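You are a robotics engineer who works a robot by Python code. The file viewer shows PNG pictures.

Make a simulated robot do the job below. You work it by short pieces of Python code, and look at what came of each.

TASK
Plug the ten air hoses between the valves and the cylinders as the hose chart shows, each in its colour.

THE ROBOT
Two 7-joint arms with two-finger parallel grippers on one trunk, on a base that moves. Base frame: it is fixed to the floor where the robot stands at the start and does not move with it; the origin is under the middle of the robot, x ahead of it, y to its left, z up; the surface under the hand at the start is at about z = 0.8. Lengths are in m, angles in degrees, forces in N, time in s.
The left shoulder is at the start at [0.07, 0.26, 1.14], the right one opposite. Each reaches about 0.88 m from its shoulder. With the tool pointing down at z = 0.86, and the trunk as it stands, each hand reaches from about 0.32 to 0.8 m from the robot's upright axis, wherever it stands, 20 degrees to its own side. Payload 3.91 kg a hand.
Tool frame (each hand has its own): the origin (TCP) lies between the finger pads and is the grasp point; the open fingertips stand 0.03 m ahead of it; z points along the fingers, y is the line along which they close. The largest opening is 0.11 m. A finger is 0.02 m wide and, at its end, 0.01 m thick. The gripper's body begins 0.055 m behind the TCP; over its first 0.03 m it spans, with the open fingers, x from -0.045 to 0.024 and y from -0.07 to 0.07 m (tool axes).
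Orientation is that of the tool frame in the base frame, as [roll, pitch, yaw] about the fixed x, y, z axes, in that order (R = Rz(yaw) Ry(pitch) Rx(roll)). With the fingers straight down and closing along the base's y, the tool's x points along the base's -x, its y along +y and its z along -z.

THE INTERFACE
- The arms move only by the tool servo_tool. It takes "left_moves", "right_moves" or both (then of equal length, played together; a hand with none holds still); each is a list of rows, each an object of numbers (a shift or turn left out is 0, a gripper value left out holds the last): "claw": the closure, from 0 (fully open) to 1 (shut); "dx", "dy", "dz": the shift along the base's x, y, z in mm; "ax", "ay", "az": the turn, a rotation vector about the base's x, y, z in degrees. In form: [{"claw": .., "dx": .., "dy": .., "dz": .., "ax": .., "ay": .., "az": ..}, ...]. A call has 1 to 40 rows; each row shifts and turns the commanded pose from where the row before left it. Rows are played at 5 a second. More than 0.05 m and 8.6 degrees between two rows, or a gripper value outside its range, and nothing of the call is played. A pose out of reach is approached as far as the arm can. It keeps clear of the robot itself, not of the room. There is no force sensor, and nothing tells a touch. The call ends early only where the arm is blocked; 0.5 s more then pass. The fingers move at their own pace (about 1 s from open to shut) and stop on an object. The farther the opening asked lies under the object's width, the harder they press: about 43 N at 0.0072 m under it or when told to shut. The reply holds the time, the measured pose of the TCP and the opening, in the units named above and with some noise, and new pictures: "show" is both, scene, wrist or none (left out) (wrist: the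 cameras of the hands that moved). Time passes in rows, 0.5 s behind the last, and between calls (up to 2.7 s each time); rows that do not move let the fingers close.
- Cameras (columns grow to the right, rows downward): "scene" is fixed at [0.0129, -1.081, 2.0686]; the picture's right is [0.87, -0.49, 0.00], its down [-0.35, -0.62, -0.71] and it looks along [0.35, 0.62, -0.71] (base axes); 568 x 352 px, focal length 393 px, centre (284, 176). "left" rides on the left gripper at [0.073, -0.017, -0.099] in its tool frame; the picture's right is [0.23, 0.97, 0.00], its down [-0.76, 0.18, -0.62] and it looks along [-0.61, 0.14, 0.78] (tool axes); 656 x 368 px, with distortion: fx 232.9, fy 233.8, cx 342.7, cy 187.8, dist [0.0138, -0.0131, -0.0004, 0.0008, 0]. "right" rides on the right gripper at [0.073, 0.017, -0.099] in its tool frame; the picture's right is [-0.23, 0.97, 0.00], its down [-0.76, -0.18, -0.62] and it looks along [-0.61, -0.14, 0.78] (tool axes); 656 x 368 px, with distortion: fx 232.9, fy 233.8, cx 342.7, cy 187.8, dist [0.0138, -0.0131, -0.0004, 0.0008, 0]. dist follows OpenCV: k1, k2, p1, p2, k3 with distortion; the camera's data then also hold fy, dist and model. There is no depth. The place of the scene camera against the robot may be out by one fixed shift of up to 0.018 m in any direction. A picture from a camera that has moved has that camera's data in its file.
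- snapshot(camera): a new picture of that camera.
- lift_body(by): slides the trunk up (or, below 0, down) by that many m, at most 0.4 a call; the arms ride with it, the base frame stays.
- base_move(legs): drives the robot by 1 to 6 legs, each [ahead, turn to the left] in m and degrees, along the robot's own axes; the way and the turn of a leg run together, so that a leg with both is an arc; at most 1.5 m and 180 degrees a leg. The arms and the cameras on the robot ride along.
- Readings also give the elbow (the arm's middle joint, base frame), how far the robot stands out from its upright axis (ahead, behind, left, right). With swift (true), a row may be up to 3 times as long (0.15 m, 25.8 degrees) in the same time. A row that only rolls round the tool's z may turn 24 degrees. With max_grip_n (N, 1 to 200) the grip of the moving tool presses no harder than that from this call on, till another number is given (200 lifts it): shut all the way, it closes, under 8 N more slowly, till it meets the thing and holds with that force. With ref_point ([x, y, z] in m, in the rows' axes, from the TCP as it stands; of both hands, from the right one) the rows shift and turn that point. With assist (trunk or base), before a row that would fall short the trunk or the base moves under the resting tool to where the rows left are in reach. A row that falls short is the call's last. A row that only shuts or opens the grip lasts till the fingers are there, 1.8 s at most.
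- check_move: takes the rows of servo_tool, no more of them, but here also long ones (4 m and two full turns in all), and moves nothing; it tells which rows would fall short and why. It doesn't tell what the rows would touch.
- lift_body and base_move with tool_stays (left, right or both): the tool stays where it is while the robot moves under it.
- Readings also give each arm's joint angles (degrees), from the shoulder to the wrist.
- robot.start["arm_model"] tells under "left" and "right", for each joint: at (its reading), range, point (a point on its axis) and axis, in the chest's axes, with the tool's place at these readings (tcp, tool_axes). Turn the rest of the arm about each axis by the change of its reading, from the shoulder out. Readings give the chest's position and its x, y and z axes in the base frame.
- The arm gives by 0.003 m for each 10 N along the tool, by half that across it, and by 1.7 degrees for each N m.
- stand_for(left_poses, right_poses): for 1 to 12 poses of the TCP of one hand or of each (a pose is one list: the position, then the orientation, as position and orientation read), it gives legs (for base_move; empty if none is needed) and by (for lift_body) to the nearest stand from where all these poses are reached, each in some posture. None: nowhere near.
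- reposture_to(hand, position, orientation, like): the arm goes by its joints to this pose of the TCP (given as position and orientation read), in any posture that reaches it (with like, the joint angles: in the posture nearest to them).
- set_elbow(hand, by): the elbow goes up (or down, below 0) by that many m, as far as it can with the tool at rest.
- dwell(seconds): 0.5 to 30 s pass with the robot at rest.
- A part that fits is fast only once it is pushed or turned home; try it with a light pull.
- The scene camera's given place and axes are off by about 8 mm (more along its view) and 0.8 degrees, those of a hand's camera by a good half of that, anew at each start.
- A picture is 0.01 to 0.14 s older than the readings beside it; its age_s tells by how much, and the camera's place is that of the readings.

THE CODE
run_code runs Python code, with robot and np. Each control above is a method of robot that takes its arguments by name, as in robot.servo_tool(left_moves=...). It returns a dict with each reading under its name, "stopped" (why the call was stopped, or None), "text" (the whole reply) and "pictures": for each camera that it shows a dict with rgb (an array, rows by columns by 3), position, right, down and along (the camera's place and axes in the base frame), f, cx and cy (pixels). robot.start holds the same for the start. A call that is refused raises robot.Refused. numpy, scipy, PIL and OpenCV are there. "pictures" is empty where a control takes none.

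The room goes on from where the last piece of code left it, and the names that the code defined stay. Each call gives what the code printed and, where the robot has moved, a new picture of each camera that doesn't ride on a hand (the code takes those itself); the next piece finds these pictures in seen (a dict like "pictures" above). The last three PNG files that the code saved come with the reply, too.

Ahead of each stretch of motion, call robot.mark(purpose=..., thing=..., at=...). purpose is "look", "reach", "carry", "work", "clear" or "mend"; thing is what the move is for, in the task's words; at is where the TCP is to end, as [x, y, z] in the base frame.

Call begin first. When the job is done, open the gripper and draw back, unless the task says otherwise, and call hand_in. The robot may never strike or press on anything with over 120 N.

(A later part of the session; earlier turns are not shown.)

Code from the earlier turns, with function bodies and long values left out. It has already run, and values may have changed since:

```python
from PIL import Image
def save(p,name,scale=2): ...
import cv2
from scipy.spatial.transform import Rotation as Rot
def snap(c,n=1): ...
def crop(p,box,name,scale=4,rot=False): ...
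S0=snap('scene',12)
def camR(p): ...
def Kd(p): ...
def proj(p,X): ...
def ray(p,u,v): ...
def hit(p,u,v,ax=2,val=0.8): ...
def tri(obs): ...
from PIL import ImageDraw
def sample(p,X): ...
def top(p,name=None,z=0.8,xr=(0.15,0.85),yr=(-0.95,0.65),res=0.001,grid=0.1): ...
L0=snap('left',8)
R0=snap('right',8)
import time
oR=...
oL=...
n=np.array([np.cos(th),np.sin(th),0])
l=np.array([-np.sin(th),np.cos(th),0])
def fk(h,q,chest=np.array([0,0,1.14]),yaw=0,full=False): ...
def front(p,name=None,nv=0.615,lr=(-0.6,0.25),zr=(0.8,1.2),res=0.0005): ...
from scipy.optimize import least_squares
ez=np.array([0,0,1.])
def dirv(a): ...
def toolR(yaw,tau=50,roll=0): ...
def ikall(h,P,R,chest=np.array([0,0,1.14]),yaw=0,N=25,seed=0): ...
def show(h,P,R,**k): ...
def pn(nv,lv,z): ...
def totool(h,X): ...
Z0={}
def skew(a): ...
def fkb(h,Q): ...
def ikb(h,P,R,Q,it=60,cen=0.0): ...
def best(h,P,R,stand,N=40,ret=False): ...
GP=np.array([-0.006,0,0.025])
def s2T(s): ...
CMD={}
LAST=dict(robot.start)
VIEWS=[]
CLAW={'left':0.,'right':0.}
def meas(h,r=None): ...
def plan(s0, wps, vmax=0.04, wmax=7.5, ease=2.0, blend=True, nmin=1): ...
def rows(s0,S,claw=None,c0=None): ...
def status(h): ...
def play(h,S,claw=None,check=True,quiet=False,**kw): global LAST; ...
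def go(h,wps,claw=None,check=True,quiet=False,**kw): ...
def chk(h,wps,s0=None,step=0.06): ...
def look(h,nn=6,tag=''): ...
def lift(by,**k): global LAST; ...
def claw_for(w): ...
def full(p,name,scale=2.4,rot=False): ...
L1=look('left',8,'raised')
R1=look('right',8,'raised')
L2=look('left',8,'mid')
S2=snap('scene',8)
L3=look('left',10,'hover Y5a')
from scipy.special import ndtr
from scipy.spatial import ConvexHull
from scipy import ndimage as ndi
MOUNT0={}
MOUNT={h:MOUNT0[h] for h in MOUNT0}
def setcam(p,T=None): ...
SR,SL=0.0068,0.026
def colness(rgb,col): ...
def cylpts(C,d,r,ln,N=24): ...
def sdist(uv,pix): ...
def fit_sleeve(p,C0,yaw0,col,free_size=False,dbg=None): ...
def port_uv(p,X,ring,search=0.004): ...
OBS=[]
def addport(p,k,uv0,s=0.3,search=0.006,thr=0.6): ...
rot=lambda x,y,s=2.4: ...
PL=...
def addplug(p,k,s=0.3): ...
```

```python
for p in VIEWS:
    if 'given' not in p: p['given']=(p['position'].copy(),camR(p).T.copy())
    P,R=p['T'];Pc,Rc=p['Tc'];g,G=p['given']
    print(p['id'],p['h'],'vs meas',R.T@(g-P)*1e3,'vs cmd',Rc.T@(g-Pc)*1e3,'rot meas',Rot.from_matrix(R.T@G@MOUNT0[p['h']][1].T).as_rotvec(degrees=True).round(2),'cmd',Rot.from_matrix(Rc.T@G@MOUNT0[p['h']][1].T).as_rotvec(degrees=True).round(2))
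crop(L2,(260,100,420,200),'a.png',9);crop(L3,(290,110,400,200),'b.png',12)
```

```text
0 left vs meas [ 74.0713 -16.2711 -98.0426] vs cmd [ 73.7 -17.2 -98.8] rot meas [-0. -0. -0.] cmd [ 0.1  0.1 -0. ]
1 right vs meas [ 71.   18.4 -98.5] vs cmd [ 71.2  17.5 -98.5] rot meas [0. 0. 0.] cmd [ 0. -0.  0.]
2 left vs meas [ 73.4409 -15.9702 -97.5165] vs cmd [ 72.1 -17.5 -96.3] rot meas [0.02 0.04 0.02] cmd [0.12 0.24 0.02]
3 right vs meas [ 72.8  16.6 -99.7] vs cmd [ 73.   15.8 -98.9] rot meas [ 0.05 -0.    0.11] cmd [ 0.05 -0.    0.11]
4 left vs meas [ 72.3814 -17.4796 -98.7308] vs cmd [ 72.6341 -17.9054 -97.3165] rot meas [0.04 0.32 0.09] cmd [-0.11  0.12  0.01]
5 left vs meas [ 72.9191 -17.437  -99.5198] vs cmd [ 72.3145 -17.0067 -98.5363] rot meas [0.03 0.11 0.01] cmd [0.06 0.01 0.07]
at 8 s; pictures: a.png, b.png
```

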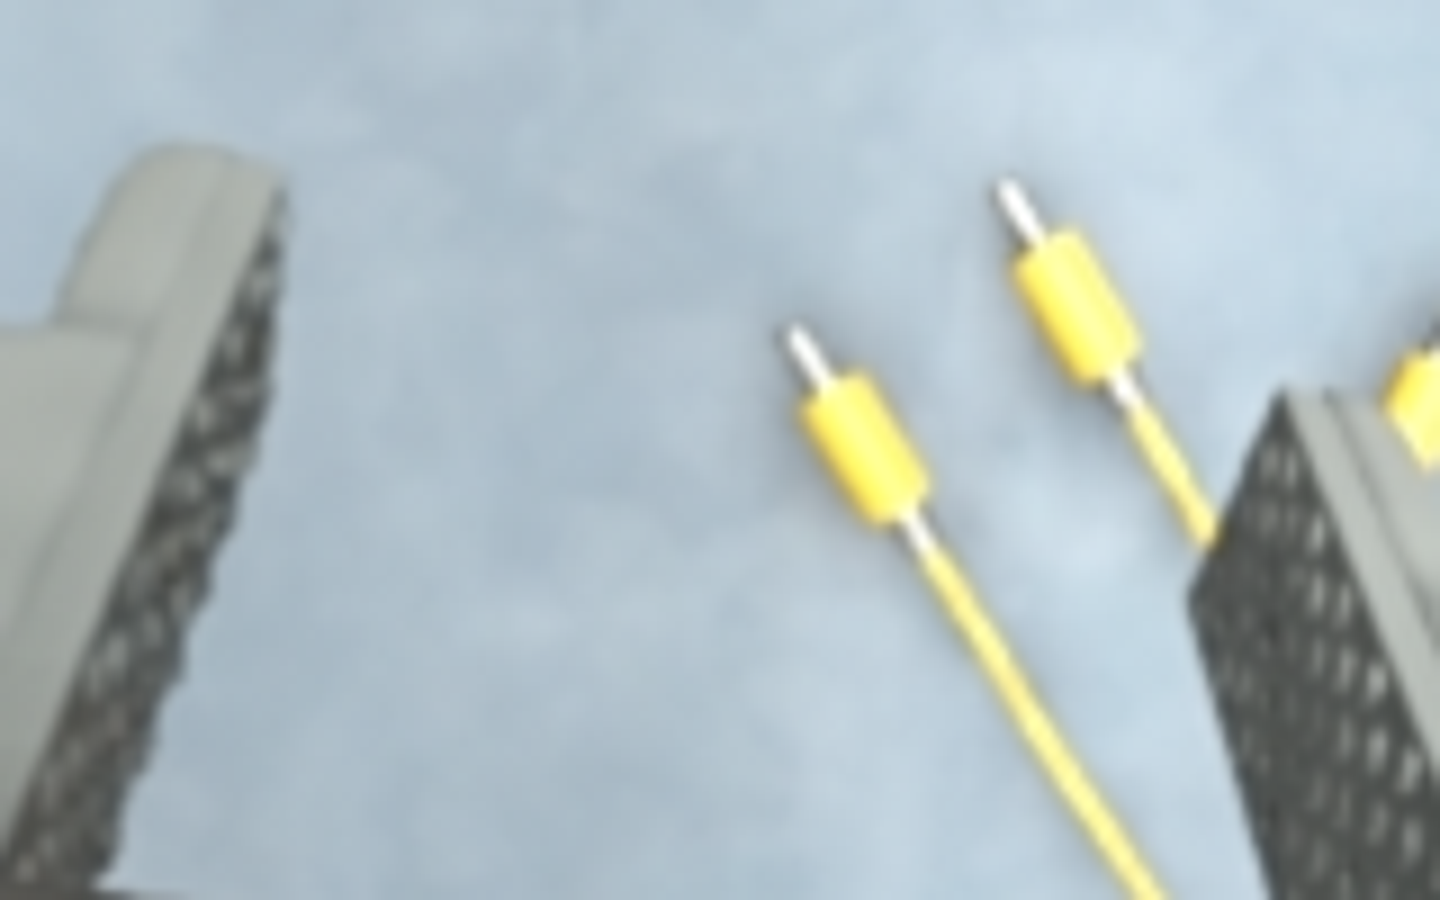

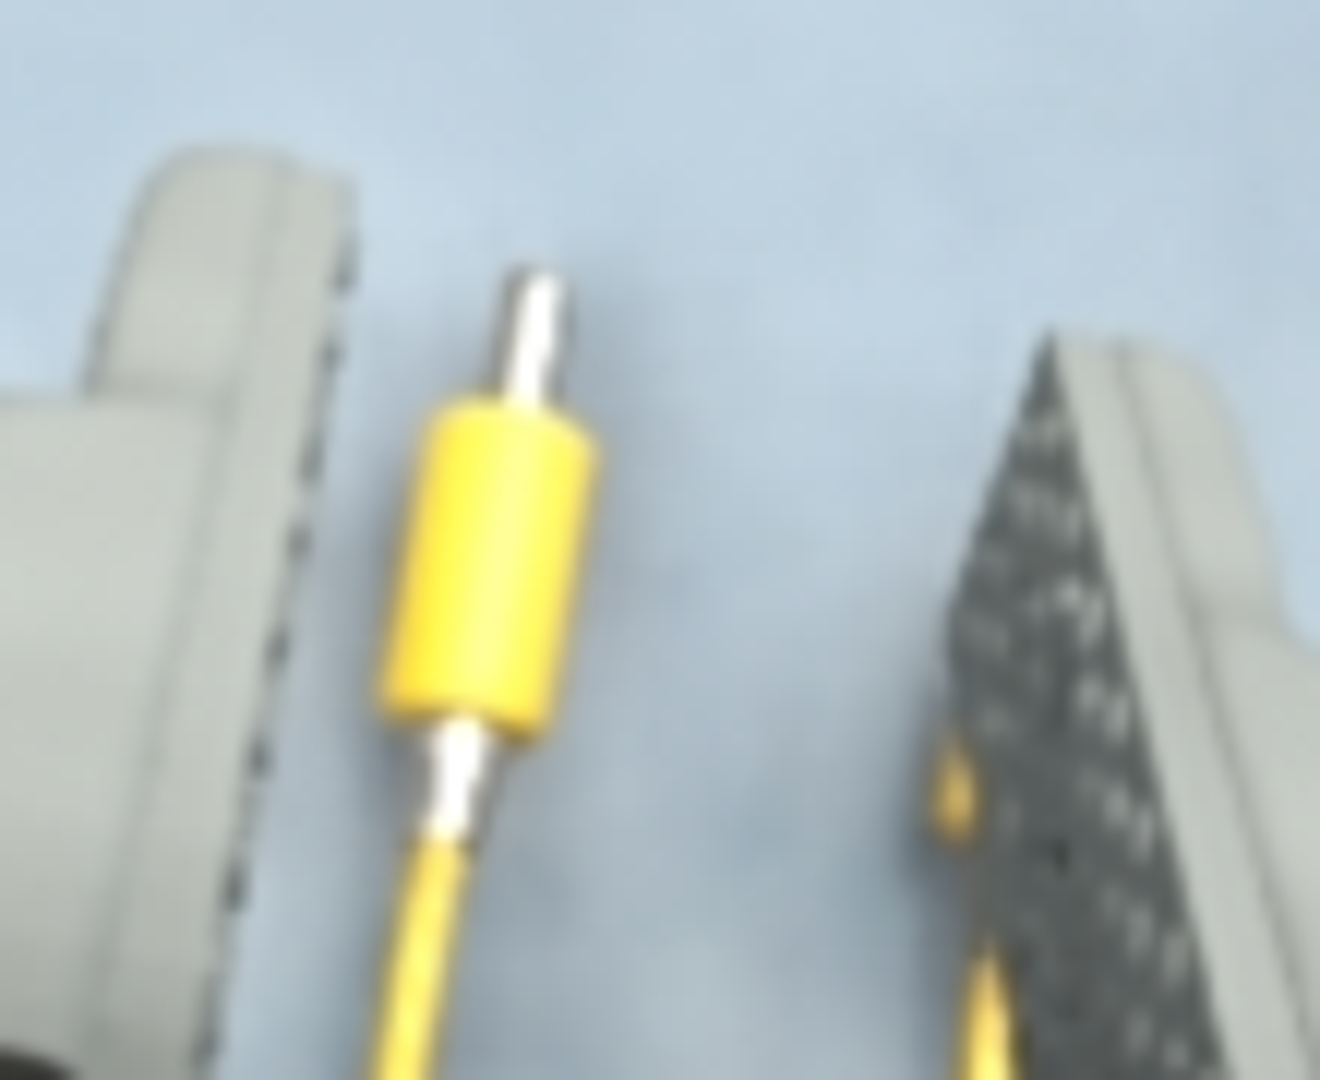

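```python
NOM={}
for h,sg in(('left',-1),('right',1)):
    vs=[p for p in VIEWS if p['h']==h]
    NOM[h]=(np.array([0.073,0.017*sg,-0.099]),Rot.from_matrix([p['T'][1].T@p['given'][1] for p in vs]).mean().as_matrix())
def fuse(p):
    if 'given' not in p: p['given']=(p['position'].copy(),camR(p).T.copy())
    g,G=p['given'];t,Rc=NOM[p['h']];R2=Rot.from_matrix(G@Rc.T).as_matrix();R=Rot.from_matrix([p['T'][1],R2]).mean().as_matrix()
    p['Tf']=((p['T'][0]+g-R@t)/2,R);return p
FING=[('left',0.0702,-1,1,(291.2,119.8)),('left',0.0702,1,1,(402.1,142.3)),('left',0.0702,1,-1,(391.4,166.2)),('left',0.036,-1,1,(319.1,124.5)),('left',0.036,1,1,(377.0,136.6)),('left',0.036,1,-1,(368.3,161.6)),('left',0.11,-1,1,(257.5,110.9)),('left',0.11,1,1,(429.5,148.9)),('left',0.11,1,-1,(418.1,171.9)),('right',0.11,1,1,(432.8,116.2)),('right',0.11,1,-1,(432.8,147.0)),('right',0.11,-1,1,(247.5,157.1)),('right',0.11,-1,-1,(260.5,180.5))]
CYL=['LIFT','CLAMP','PUSH','STOP','GATE']
G=dict(th=10.2,nv=615.,nc=615.,l0=-91.,pitch=50.,zA=925.,zB=870.,sep=88.,zp=807.,fx=9.5,fz=30.,fd=0.)
for c,a,b in zip(CYL,(36,-187,-417,96,-480),(1090,1090,1090,920,920)): G['l'+c]=float(a);G['z'+c]=float(b)
for h in('left','right'):
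    for i in range(6): G[f'{h}{i}']=0.
def portX(k,g=None):
    g=g or G;nn=dirv(g['th']);ll=dirv(g['th']+90)
    if k[0].isdigit(): return (g['nv']*nn+(g['l0']-(int(k[0])-1)*g['pitch'])*ll+g['z'+k[1]]*ez)/1e3
    c=k[:-1];return (g['nc']*nn+(g['l'+c]+(0.5 if k[-1]=='A' else -0.5)*g['sep'])*ll+g['z'+c]*ez)/1e3
PORTS=[f'{i}{a}' for i in range(1,6) for a in'AB']+[c+a for c in CYL for a in'AB']
def mountof(g,h): return NOM[h][0]+np.array([g[f'{h}{i}'] for i in range(3)])/1e3,NOM[h][1]@Rot.from_rotvec([g[f'{h}{i}'] for i in range(3,6)],degrees=True).as_matrix()
def mkcam(p,P,R,mt):
    M=R@mt[1];return dict(position=P+R@mt[0],right=M[:,0],down=M[:,1],along=M[:,2],f=p['f'],fy=p['fy'],cx=p['cx'],cy=p['cy'],dist=p['dist'])
def BA(verbose=True):
    global n,l
    from scipy.sparse import lil_matrix
    vids=sorted({o[0] for o in OBS});lm=sorted({o[1] for o in OBS if o[1] not in PORTS})
    for k in lm:
        if 'x'+k not in G:
            o=[o for o in OBS if o[1]==k][0];X=hit(VIEWS[o[0]],*o[2],2,G['zp']/1e3)*1e3;G['x'+k],G['y'+k]=X[0],X[1];G['dz'+k]=0.
    keys=[k for k in G];nk=len(keys);byv={v:[o for o in OBS if o[0]==v] for v in vids}
    for v in vids: fuse(VIEWS[v])
    def pose(v,e):
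        P,R=VIEWS[v]['Tf'];return P+e[:3]/1e3,Rot.from_rotvec(e[3:],degrees=True).as_matrix()@R
    def f(x,split=False):
        g=dict(zip(keys,x));mt={h:mountof(g,h) for h in NOM};res=[];PX={k:portX(k,g) for k in PORTS}
        for k in lm: PX[k]=np.array([g['x'+k],g['y'+k],g['zp']+g['dz'+k]])/1e3
        for j,v in enumerate(vids):
            e=x[nk+6*j:nk+6*j+6];p=VIEWS[v];c=mkcam(p,*pose(v,e),mt[p['h']]);o=byv[v]
            r=(proj(c,np.array([PX[a[1]] for a in o]))-np.array([a[2] for a in o]))/np.array([a[3] for a in o])[:,None]
            res.append(np.r_[r.ravel(),e[:3]/0.45,e[3:]/0.07])
        fr=[]
        for h,w,sy,sx,uv in FING:
            c=mkcam(L0,np.zeros(3),np.eye(3),mt[h]);fr+=list((proj(c,np.array([sx*g['fx']/1e3,sy*(w/2+g['fd']/1e3),g['fz']/1e3]))-uv)/0.7)
        pr=[(g['fx']-9.5)/1,(g['fz']-30)/2.,g['fd']/1.]+[g[f'{h}{i}']/(4 if i<3 else 0.5) for h in NOM for i in range(6)]+[g['dz'+k]/0.4 for k in lm]
        if split: return res,fr,pr
        return np.nan_to_num(np.concatenate(res+[fr,pr]),nan=50)
    x0=np.r_[[G[k] for k in keys],np.concatenate([VIEWS[v].get('e',np.zeros(6)) for v in vids])]
    res,fr,pr=f(x0,True);m=sum(map(len,res))+len(fr)+len(pr);sp=lil_matrix((m,len(x0)),dtype=int);sp[:,:nk]=1;i=0
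    for j,r in enumerate(res): sp[i:i+len(r),nk+6*j:nk+6*j+6]=1;i+=len(r)
    from scipy.optimize._numdiff import approx_derivative,group_columns
    sp=sp.tocsr();grp=group_columns(sp)
    jac=lambda x:approx_derivative(f,x,method='2-point',abs_step=1e-4,sparsity=(sp,grp)).toarray()
    s=least_squares(f,x0,jac=jac,loss='soft_l1',f_scale=1.5,max_nfev=25)
    G.update(dict(zip(keys,s.x)));sd=dict(zip(keys,np.sqrt(np.diag(np.linalg.pinv(s.jac.T@s.jac)))))
    for h in NOM: MOUNT[h]=mountof(G,h)
    for j,v in enumerate(vids): VIEWS[v]['e']=s.x[nk+6*j:nk+6*j+6];VIEWS[v]['Tb']=pose(v,VIEWS[v]['e'])
    for p in VIEWS: fuse(p);setcam(p,p.get('Tb',p['Tf']))
    n=dirv(G['th']);l=dirv(G['th']+90)
    if verbose:
        print(' '.join(f'{k}={G[k]:.2f}±{sd[k]:.2f}' for k in keys if not any(k.endswith(a) for a in lm)))
        res,fr,pr=f(s.x,True)
        for v,r in list(zip(vids,res))[-8:]: print(v,'rms',round(np.sqrt(np.mean(r[:-6]**2)),2),'e',VIEWS[v]['e'].round(2),[o[1] for o,a in zip(byv[v],r[:-6].reshape(-1,2)) if np.abs(a).max()>2.5])
        print('fing',np.round(np.array(fr)*0.7,1))
t=time.time();BA();print(time.time()-t)
print({k:round(G[k],1) for k in G if k.endswith('Y5a') or k.endswith('Y5b')})
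```

```text
th=9.94±0.14 nv=621.10±0.72 nc=620.99±0.67 l0=-91.49±1.18 pitch=51.89±0.14 zA=924.30±1.53 zB=869.42±1.60 sep=89.94±0.29 zp=808.09±1.32 fx=9.51±0.17 fz=30.11±1.39 fd=0.77±0.32 lLIFT=37.38±1.27 zLIFT=1089.24±1.62 lCLAMP=-192.17±1.05 zCLAMP=1089.11±1.44 lPUSH=-421.85±1.27 zPUSH=1088.84±1.34 lSTOP=97.61±1.35 zSTOP=918.89±1.79 lGATE=-481.75±1.45 zGATE=918.89±1.37 left0=-0.36±0.71 left1=-1.49±0.36 left2=-7.30±1.62 left3=-0.73±0.10 left4=-0.02±0.10 left5=0.11±0.10 right0=-3.41±0.63 right1=2.01±0.44 right2=5.09±1.55 right3=-0.31±0.14 right4=-0.05±0.15 right5=0.18±0.09
0 rms 0.31 e [ 0.14 -0.06 -0.2  -0.    0.01 -0.01] []
1 rms 0.24 e [-0.56  0.    0.1  -0.    0.02 -0.01] []
2 rms 0.31 e [ 0.14  0.24  0.46  0.01 -0.04 -0.  ] []
3 rms 0.27 e [ 0.35  0.2  -0.49  0.01 -0.02 -0.  ] []
4 rms 0.3 e [ 0.02 -0.25  0.08 -0.02 -0.   -0.01] []
5 rms 0.25 e [-0.29 -0.    0.03 -0.01  0.01  0.01] []
fing [ 0.  -1.2 -0.3  0.2 -0.  -0.  -0.1  0.1 -0.2  0.5 -0.2 -0.   0.1  0.4  0.4 -0.4 -0.4 -0.5  0.2  0.2 -0.1 -0.4 -0.5  0.1  0.2  0.7]
4.866610765457153
{'xY5a': np.float64(373.2), 'yY5a': np.float64(255.7), 'dzY5a': np.float64(0.0), 'xY5b': np.float64(342.2), 'yY5b': np.float64(219.9), 'dzY5b': np.float64(0.0)}
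at 8 s; pictures: none, as the robot has not moved
```

```python
def gp_of(T): return T[0]+T[1]@GP
def bias(p):
    T=p.get('Tb',p['Tf']);return gp_of(T)-p['s'][:3]
def wrap(a,ref): return ref+(a-ref+180)%360-180
BACK=0.0045
def descend(h,p,f,dz=-0.0005,tau=50):
    yaw=wrap(f['yaw'],CMD[h][3]);tg=f['C']-dirv(yaw)*BACK+ez*dz-bias(p)
    return go(h,[[*(tg+ez*0.028),yaw,tau,0],[*tg,yaw,tau,0]],vmax=0.022)
def grip(h,w=0.0):
    global LAST
    LAST=robot.servo_tool(**{h+'_moves':[dict(claw=claw_for(w))]});CLAW[h]=claw_for(w);status(h)
f=fit_sleeve(L3,[0.3732,0.2557,G['zp']/1e3],-40,'y');print(f,bias(L3))
robot.mark(purpose='reach',thing='yellow hose, first plug',at=[float(x) for x in s2T([*f['C'],f['yaw'],50,0])[0]])
descend('left',L3,f)
L4=look('left',8,'at Y5a');fuse(L4);setcam(L4,L4['Tf'])
crop(L4,(280,80,410,210),'a.png',9)
f4=fit_sleeve(L4,f['C'],f['yaw'],'y');print(f4,L4['Tf'][1].T@(f4['C']-L4['Tf'][0]))
```

```text
{'C': array([0.3734, 0.2556, 0.8081]), 'yaw': np.float64(-40.908502652358756), 'r': np.float64(0.007098401096813505), 'ln': np.float64(0.023336597529677608), 'uv': array([330.2426, 157.1163]), 'rms': np.float64(0.09726057976996684)} [-0.0004  0.     -0.001 ]
left t 9.9 err mm [ 0.  -2.1 -0.5] deg [-0.13 -0.15 -0.09] open 0.036 q [  49   64 -123  122   30  -24 -132] elb [0.2  0.59 1.15] chest [0.0003, -0.001, 1.2819] stop None
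{'C': array([0.3739, 0.2555, 0.8081]), 'yaw': np.float64(-40.6351046992589), 'r': np.float64(0.0069569336082696935), 'ln': np.float64(0.022768164590537744), 'uv': array([342.4346, 150.9944]), 'rms': np.float64(0.14957758558867304)} [-0.0036 -0.0008  0.0271]
at 10 s; pictures: scene, a.png
```

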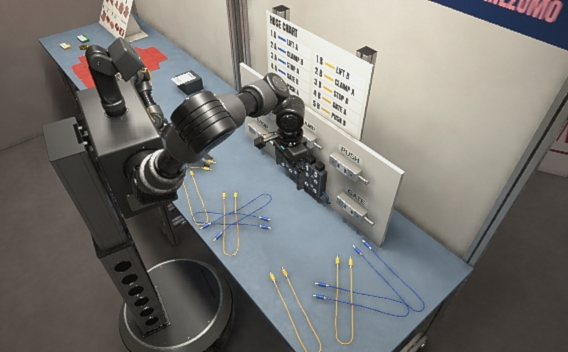

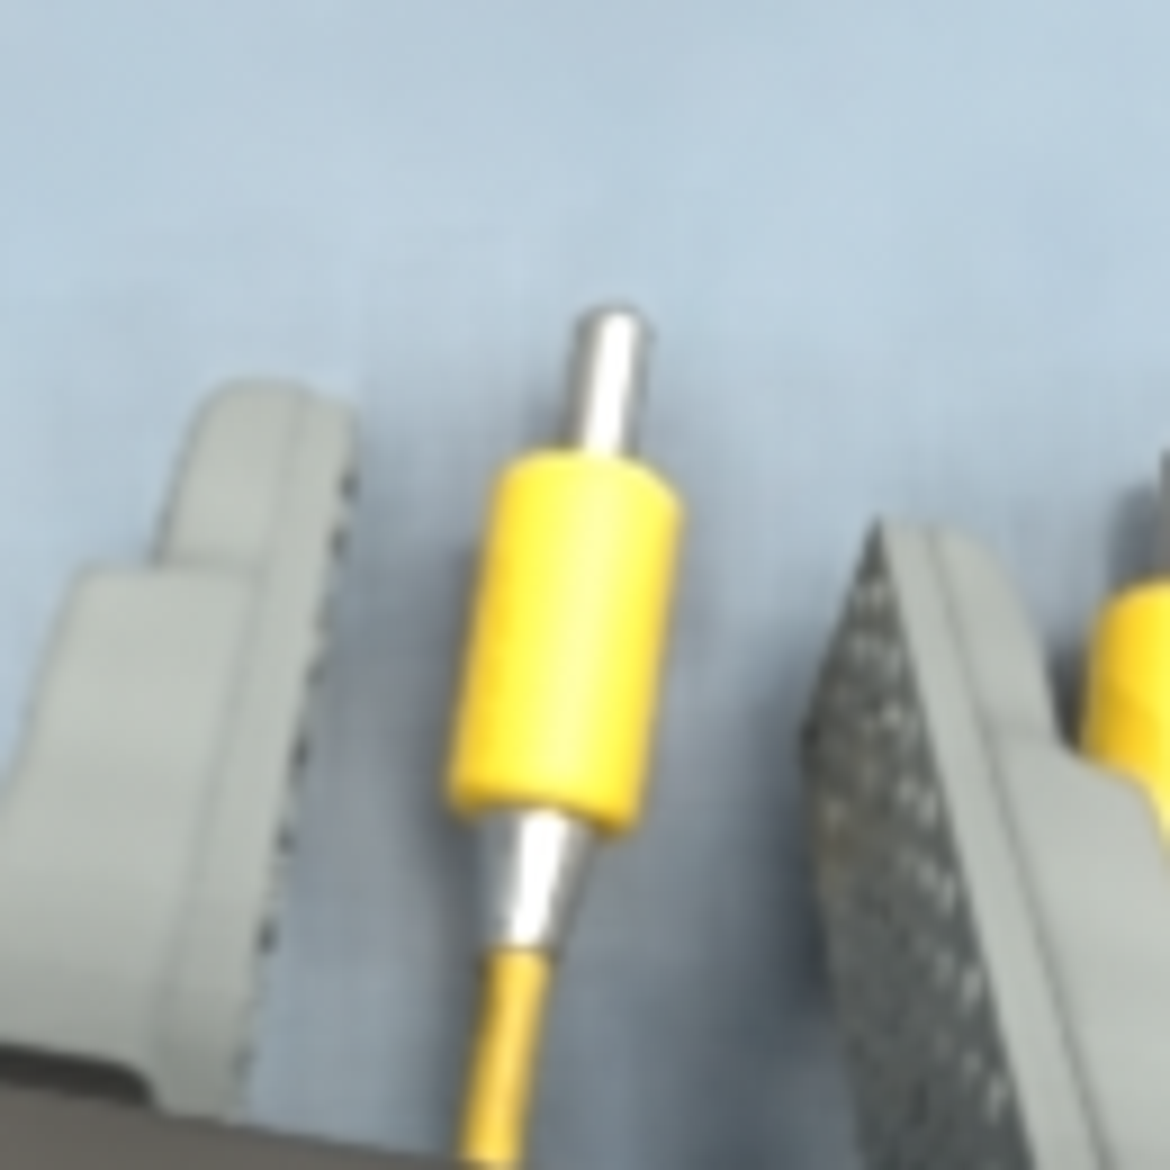

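```python
def addplug(p,k,s=0.3,yaw=None):
    X=[G['x'+k]/1e3,G['y'+k]/1e3] if 'x'+k in G else PL[k][0]
    f=fit_sleeve(p,[*X,G['zp']/1e3],PL[k][1] if yaw is None else yaw,k[0].lower())
    print(p['id'],k,f['C'],round(f['yaw'],1),np.round([f['r']*1e3,f['ln']*1e3],1),np.round(f['uv'],1),round(f['rms'],2));OBS.append((p['id'],k,f['uv'],s));return f
addplug(L4,'Y5a',0.5)
grip('left')
L5=look('left',10,'grip Y5a');fuse(L5);setcam(L5,L5['Tf'])
crop(L5,(280,80,410,210),'a.png',9);full(L5,'b.png')
```

```text
6 Y5a [0.3739 0.2555 0.8081] -40.6 [ 7.  22.8] [342.4 151. ] 0.15
left t 10.7 err mm [ 0.1 -2.1 -0.6] deg [ 0.05 -0.04  0.19] open 0.0124 q [  49   64 -123  122   30  -24 -132] elb [0.2  0.59 1.15] chest [0.0003, -0.0009, 1.2819] stop None
at 11 s; pictures: scene, a.png, b.png
```

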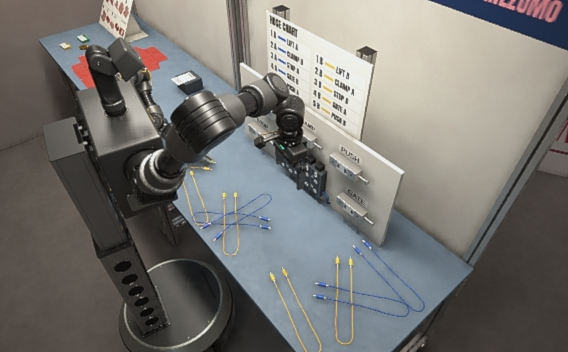

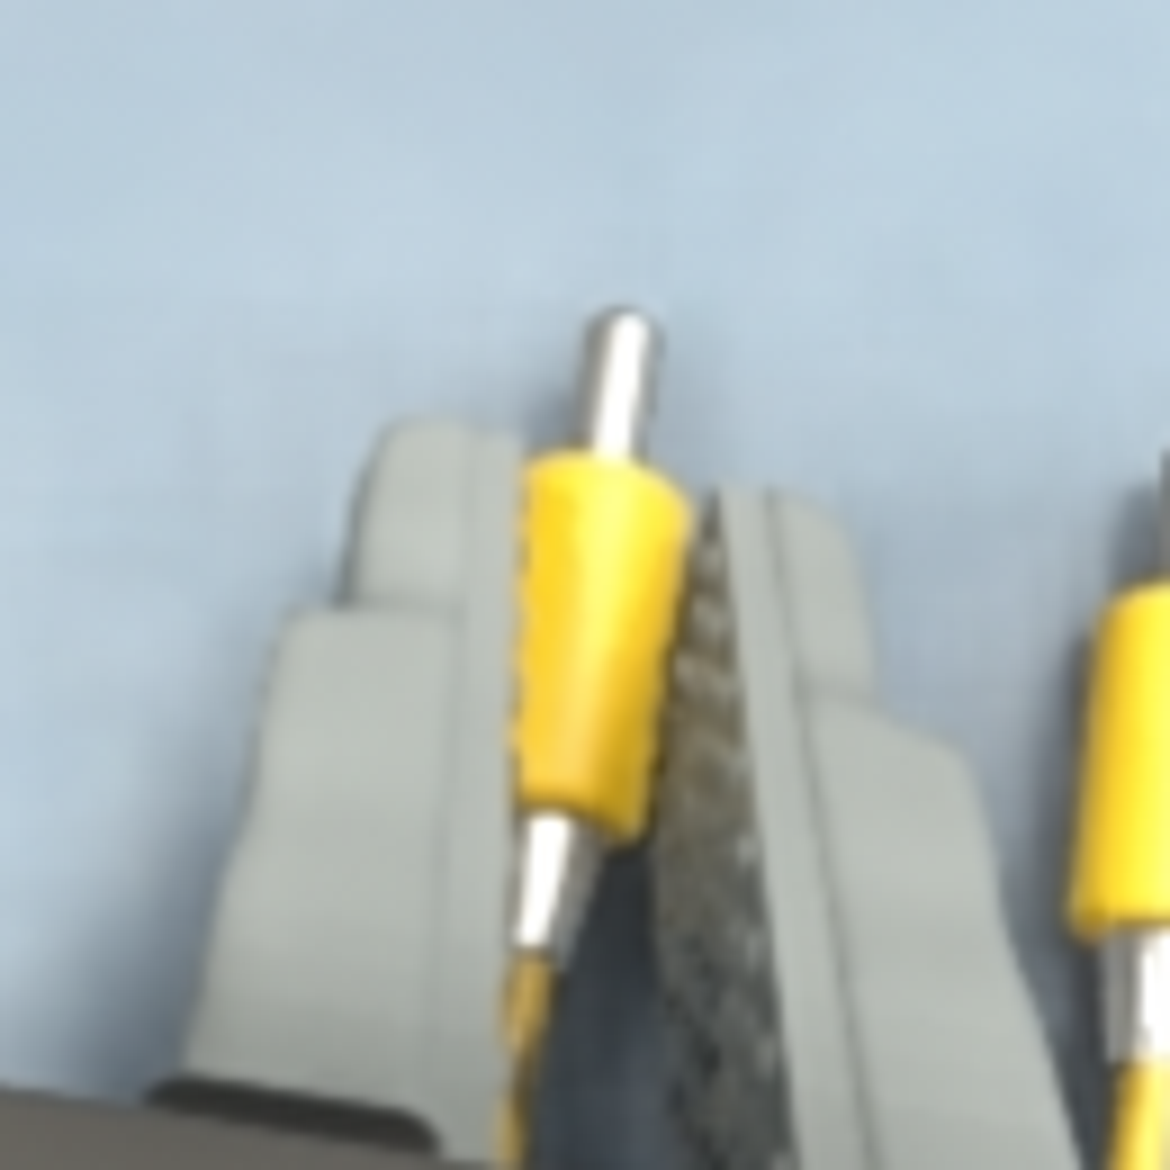

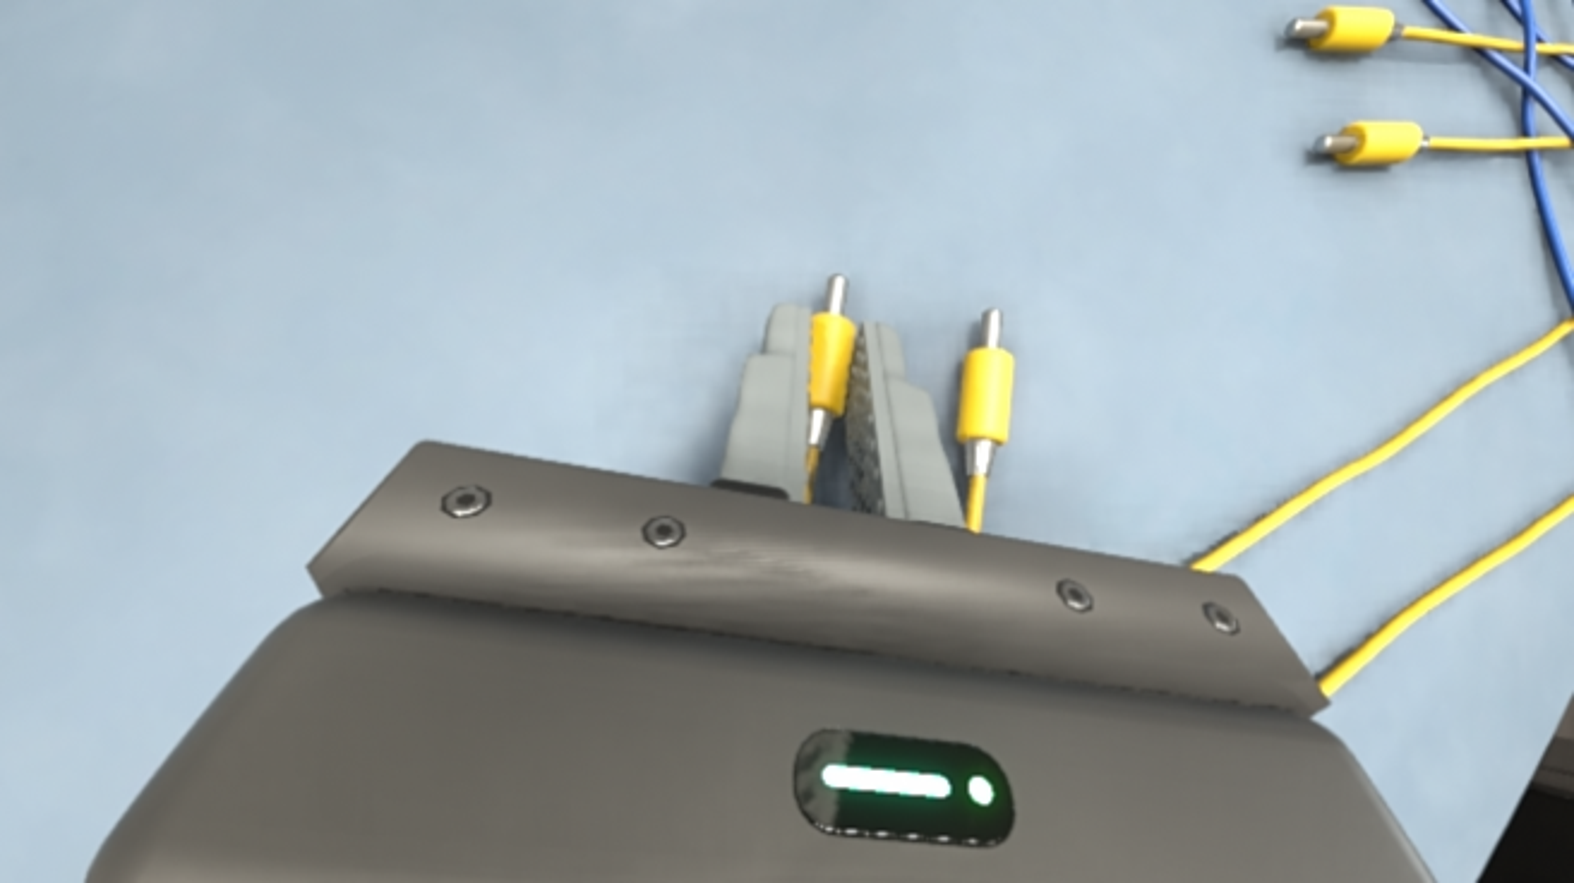

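```python
TIP=0.030
def pre(k,gap,roll=0,tau=50): return [*(portX(k)-n*(TIP+gap)),G['th'],tau,roll]
c=CMD['left']
up=c+[0.01,-0.008,0.07,0,0,0]
for k1,k2 in(('STOPB','3B'),('LIFTB','1B')):
  for roll in(-30,-15,0,15,30):
    print(k1,k2,roll,chk('left',[up,pre(k1,0.03),pre(k1,-0.014),pre(k1,0.05),[0.342,0.22,0.88,-41,50,0],[0.342,0.22,0.808,-41,50,0],[0.38,0.18,0.9,-30,50,0],pre(k2,0.03,roll),pre(k2,-0.014,roll)])[:130])
for roll in(-30,0,30):
    P,R=s2T(pre('3B',-0.014,roll));m,q,e=best('left',P,R,(0,0,0,1.28),80,True);print(roll,m,q.round(),e,R[:,2])
```

```text
STOPB 3B -30 left hand would fall short: row 4, 10, 11, 12, 13, 16, 17 (row 4: joint 5, 7 at its end (1 is at the shoulder); short by 0.029 m a
STOPB 3B -15 left hand would fall short: row 4, 10, 11, 12, 13 (row 4: joint 5, 7 at its end (1 is at the shoulder); short by 0.029 m and 8.0 d
STOPB 3B 0 left hand would fall short: row 4, 10, 11, 12, 13 (row 4: joint 5, 7 at its end (1 is at the shoulder); short by 0.029 m and 8.0 d
STOPB 3B 15 left hand would fall short: row 4, 10, 11, 12, 13 (row 4: joint 5, 7 at its end (1 is at the shoulder); short by 0.029 m and 8.0 d
STOPB 3B 30 left hand would fall short: row 4, 5, 6, 7, 10, 11, 12, 13, 20 (row 4: joint 5, 7 at its end (1 is at the shoulder); short by 0.03
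LIFTB 1B -30 left hand would fall short: row 7, 8, 9, 11, 12, 13, 14, 15 (row 7: joint 5, 6 at its end (1 is at the shoulder); short by 0.052 m
LIFTB 1B -15 left hand would fall short: row 6, 7, 8, 9, 11, 12, 13, 14, 15 (row 6: joint 6 at its end (1 is at the shoulder); short by 0.004 m
LIFTB 1B 0 left hand would fall short: row 6, 7, 8, 9, 11, 12, 13, 14, 15, 18, 19, 20, 21, 22 (row 6: joint 6 at its end (1 is at the shoulde
LIFTB 1B 15 left hand would fall short: row 6, 7, 8, 9, 11, 12, 13, 14, 15, 18, 19, 20, 21, 22 (row 6: joint 6 at its end (1 is at the shoulde
LIFTB 1B 30 left hand would fall short: row 6, 7, 8, 9, 11, 12, 13, 14, 18, 19, 20, 21, 22 (row 6: joint 6 at its end (1 is at the shoulder); 
-30 25.585219082964358 [ 51.   3. -88.  79.  10. -65. -72.] [0.365  0.2464 1.0418] [ 0.81   -0.1843 -0.5567]
0 14.33160947631352 [ 52.  -9. -83.  66.  -2. -82. -89.] [0.3632 0.1729 1.0555] [ 0.7545  0.1322 -0.6428]
30 -1.0 [ -66.  147.   40.  144.   67. -115. -136.] [0.3795 0.4495 1.3922] [ 0.6991  0.4488 -0.5567]
at 11 s; pictures: scene
```

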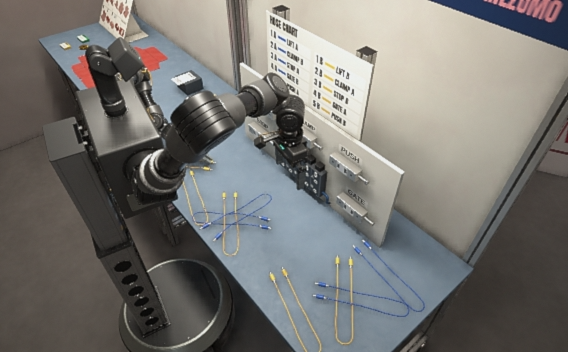

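```python
def family(h,s,stand=(0,0,0,1.28),N=400,pr=True):
    P,R=s2T(s);bx,by,hd,cz=stand;C=Rot.from_euler('z',hd,degrees=True).as_matrix()
    Pc=C.T@(P-np.array([bx,by,cz]));Rc=C.T@R;rg=Z0[h][4]
    Q,err,PT=ikb(h,Pc,Rc,np.random.RandomState(1).uniform(rg[:,0],rg[:,1],(N,7)),40,0.0)
    k=(err<1e-3);Q=Q[k];PT=PT[k]
    sh=PT[:,1];ax=PT[:,5]-sh;ax/=np.linalg.norm(ax,axis=1,keepdims=True);dn=-ez+ax*ax[:,2:3];dn/=np.linalg.norm(dn,axis=1,keepdims=True)
    out=np.cross(ax,dn)*(1 if h=='left' else -1);e=PT[:,3]-sh
    sw=np.degrees(np.arctan2((e*out).sum(1),(e*dn).sum(1)))
    o=np.argsort(sw);seen_=[]
    for i in o:
        if any(np.abs(Q[i]-q).max()<22 for q in seen_): continue
        seen_.append(Q[i])
        if pr: print('   sw',int(sw[i]),Q[i].round().astype(int),(C@PT[i,3]+[bx,by,cz]).round(2))
    return Q,sw
print('now');family('left',up)
print('STOPB');family('left',pre('STOPB',0))
print('3B');family('left',pre('3B',0,-20))
print('LIFTB');_=family('left',pre('LIFTB',0))
```

```text
now
   sw 37 [ -12   21   22  134  -84  -30 -125] [0.03 0.41 0.93]
   sw 58 [ -16   37    6  134  -59  -30 -125] [0.02 0.49 0.98]
   sw 77 [ -15   53  -13  134  -35  -30 -126] [0.04 0.56 1.05]
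   sw 92 [  -5   65  -36  134  -16  -31 -126] [0.08 0.59 1.1 ]
   sw 101 [  11   70  -59  134   -4  -31 -127] [0.11 0.61 1.13]
   sw 108 [  28   72  -82  134    5  -31 -127] [0.14 0.61 1.15]
   sw 114 [  45   72 -104  134   13  -31 -127] [0.17 0.61 1.17]
   sw 121 [  62   69 -126  134   22  -31 -127] [0.2  0.61 1.19]
STOPB
   sw -27 [ 12 -23 -17 111  73 -52 118] [0.17 0.1  0.95]
   sw 35 [ 29  11 -30 110 -84 -97 -57] [0.28 0.32 0.97]
   sw 44 [ 32  19 -41 112 -61 -94 -68] [0.28 0.36 0.98]
   sw 51 [ 35  24 -52 113 -38 -93 -80] [0.29 0.39 1.  ]
   sw 57 [ 39  27 -63 114 -15 -92 -92] [0.3  0.41 1.02]
   sw 62 [  44   29  -74  114    7  -92 -105] [0.31 0.42 1.04]
   sw 68 [  50   29  -87  114   31  -92 -118] [0.33 0.42 1.06]
   sw 76 [  57   27 -102  112   59  -94 -132] [0.36 0.4  1.08]
   sw 84 [  64   22 -114  110   81  -97 -143] [0.39 0.38 1.11]
   sw 135 [  90    7 -125  110  -84  -57   36] [0.45 0.28 1.26]
3B
   sw -10 [  21  -23  -42   73   50  -45 -169] [0.21 0.09 0.97]
   sw 16 [  30  -12  -62   73   49  -59 -145] [0.27 0.15 0.97]
   sw 36 [  38   -6  -75   75   39  -68 -122] [0.31 0.19 0.99]
   sw 50 [  45   -2  -83   77   24  -72 -100] [0.34 0.22 1.02]
   sw 62 [ 51   0 -87  78   4 -74 -75] [0.37 0.23 1.04]
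   sw 75 [ 58  -1 -92  78 -19 -73 -48] [0.39 0.22 1.08]
   sw 92 [  66   -4 -100   75  -38  -68  -21] [0.41 0.2  1.12]
   sw 110 [  74  -10 -112   73  -48  -60    1] [0.42 0.17 1.17]
   sw 135 [  84  -19 -130   73  -51  -48   24] [0.42 0.12 1.22]
LIFTB
   sw 140 [ 114    0 -118  116  -84  -31   38] [0.42 0.23 1.42]
   sw 164 [ 128  -10 -137  117  -60  -25   42] [0.37 0.17 1.49]
at 11 s; pictures: none, as the robot has not moved
```

```python
def comfort(h,s,stands,N=16,ret=False):
    P,R=s2T(s);st=np.array(stands,float);M=len(st);C=Rot.from_euler('z',st[:,2:3],degrees=True).as_matrix()
    Pc=np.einsum('nji,nj->ni',C,P-st[:,[0,1,3]]);Rc=C.transpose(0,2,1)@R;rg=Z0[h][4]
    rs=np.random.RandomState(2);lo=np.array([0,0,-130,40,-60,-50,-140]);hi=np.array([120,90,30,130,60,70,140])
    Q=np.tile(rs.uniform(lo,hi,(N,7)),(M,1))
    Q,err,PT=ikb(h,np.repeat(Pc,N,0),np.repeat(Rc,N,0),Q,28,0.1)
    mg=np.minimum(Q-rg[:,0],rg[:,1]-Q);mg[:,3]=np.minimum(mg[:,3]+10,Q[:,3]-10);mg=mg.min(1);mg=np.minimum(mg,np.maximum(88-np.abs(Q[:,5]),3));mg[err>2e-3]=-1
    mg[PT[:,3,2]+np.repeat(st[:,3],N)<0.95]=-1
    mg=mg.reshape(M,N)
    if ret: return mg.max(1),Q.reshape(M,N,7)[np.arange(M),mg.argmax(1)]
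    return mg.max(1)
stands=[(x,0,hd,z) for x in(0,-0.1,-0.2) for hd in(0,12) for z in(1.28,1.42)]
t=time.time()
print(' '*16,*[f'{s[0]:.1f}/{s[2]}/{s[3]}'.rjust(13) for s in stands])
def line(nm,h,s): print(nm.ljust(16),*[f'{v:13.0f}' for v in comfort(h,s,stands)])
line('Y5b','left',[0.342,0.22,0.808,-41,50,0])
for k in('STOPB','STOPA','LIFTB','LIFTA','1B','3B'):
    for r in(0,-20,-40): line(f'{k} {r}','left',pre(k,0,r))
print(time.time()-t)
```

```text
0.0/0/1.28    0.0/0/1.42   0.0/12/1.28   0.0/12/1.42   -0.1/0/1.28   -0.1/0/1.42  -0.1/12/1.28  -0.1/12/1.42   -0.2/0/1.28   -0.2/0/1.42  -0.2/12/1.28  -0.2/12/1.42
Y5b                         27            37            32            38            38            44            45            45            52            52            56            48
STOPB 0                      6            22            13            28            25            30            29            26            37            30            19            -1
STOPB -20                   16            38            24            39            32            43            38            33            46            37            27            -1
STOPB -40                   33            54            37            46            44            52            45            36            52            35            32            -1
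STOPA 0                      6            27            21            29            29            32            35            38            43            43            32            10
STOPA -20                   24            43            30            44            37            48            44            44            50            46            39            17
STOPA -40                   35            57            44            57            52            62            56            46            62            41            43             0
LIFTB 0                     11             6            11            10            12            17            16            22            22            30            11            10
LIFTB -20                   13            13            21            23            21            32            28            31            35            39            20            19
LIFTB -40                   27            24            36            30            39            38            38            38            48            45            29            25
LIFTA 0                     10             6            15            12            20            21            24            31            23            39            25            25
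LIFTA -20                   18            19            26            26            26            33            33            41            38            48            34            32
LIFTA -40                   20            32            32            37            41            44            51            50            53            57            41            37
1B 0                         8            23            13            10            23            13             8            -1             8            -1            -1            -1
1B -20                      20            31            22            18            31            22            16            -1            21            -1            -1            -1
1B -40                      35            35            31            22            39            26            22            -1            27            -1            -1            -1
3B 0                         9             4             0            -1             5            -1            -1            -1            -1            -1            -1            -1
3B -20                      19            14             8            -1            16            -1            -1            -1            -1            -1            -1            -1
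3B -40                      28            19            15             1            22            -1             2            -1            -1            -1            -1            -1
1.5096871852874756
at 11 s; pictures: none, as the robot has not moved
```

```python
for roll in(-35,-45):
  for k1,k2 in(('STOPB','3B'),):
    print(k1,k2,roll,chk('left',[up,pre(k1,0.03,roll),pre(k1,-0.014,roll),pre(k1,0.05,roll),[0.342,0.22,0.88,-41,50,0],[0.342,0.22,0.808,-41,50,0],[0.38,0.18,0.9,-30,50,-10],pre(k2,0.03,roll),pre(k2,-0.014,roll)],step=0.04)[:230])
_=family('left',pre('STOPB',0,-40))
```

```text
STOPB 3B -35 every row is in reach
STOPB 3B -45 every row is in reach
   sw -29 [   6  -23   23  116  -44  -62 -135] [0.14 0.12 0.93]
   sw 0 [   3   -2    1  117  -30  -58 -118] [0.12 0.25 0.9 ]
   sw 26 [   8   19  -22  117  -15  -55 -101] [0.15 0.37 0.93]
   sw 49 [ 19  33 -45 117  -2 -55 -88] [0.2  0.45 0.98]
   sw 67 [ 35  41 -69 117   9 -55 -77] [0.25 0.49 1.04]
   sw 82 [ 50  44 -91 117  17 -56 -68] [0.3  0.5  1.09]
   sw 97 [  66   42 -114  117   25  -57  -59] [0.34 0.49 1.15]
   sw 114 [  80   35 -136  116   34  -59  -48] [0.38 0.46 1.2 ]
at 11 s; pictures: scene
```

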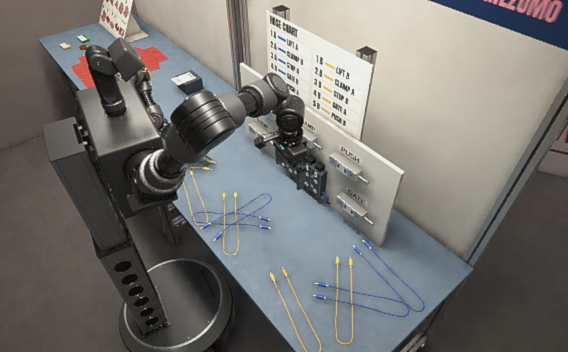

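```python
def tcp(s): return [round(float(x),4) for x in s2T(s)[0]]
robot.mark(purpose='carry',thing='yellow hose plug to STOP B',at=tcp(pre('STOPB',0.0,-40)))
c=CMD['left'].copy()
go('left',[c+[0.012,-0.01,0.085,3,0,0],pre('STOPB',0.035,-40)],vmax=0.035)
L6=look('left',10,'pre STOPB');fuse(L6);setcam(L6,L6['Tf'])
def overlay(p,name,box=None,scale=2.4,pts=None):
    box=box or(0,0,656,368);crop(p,box,name,scale);im=Image.open(name);d=ImageDraw.Draw(im)
    for k,X in (pts or {k:portX(k) for k in PORTS}).items():
        u=proj(p,X) if len(X)==3 else np.array(X)
        if np.isfinite(u).all():
            x,y=(u[0]+.5-box[0])*scale,(u[1]+.5-box[1])*scale;d.line([(x-4,y),(x+4,y)],fill=(255,0,0));d.line([(x,y-4),(x,y+4)],fill=(255,0,0));d.text((x+8,y+8),k,fill=(255,0,0))
    im.save(name)
overlay(L6,'a.png');overlay(L6,'b.png',(280,50,420,200),8)
S3=snap('scene',6);crop(S3,(150,90,330,270),'c.png',6)
```

```text
left t 13.7 err mm [ 0.1 -1.1  1.9] deg [ 0.02 -0.08 -0.12] open 0.012 q [  57   42 -108  122   38  -60  -76] elb [0.32 0.49 1.11] chest [0.0006, 0.0, 1.2808] stop None
at 15 s; pictures: scene, a.png, b.png, c.png
```

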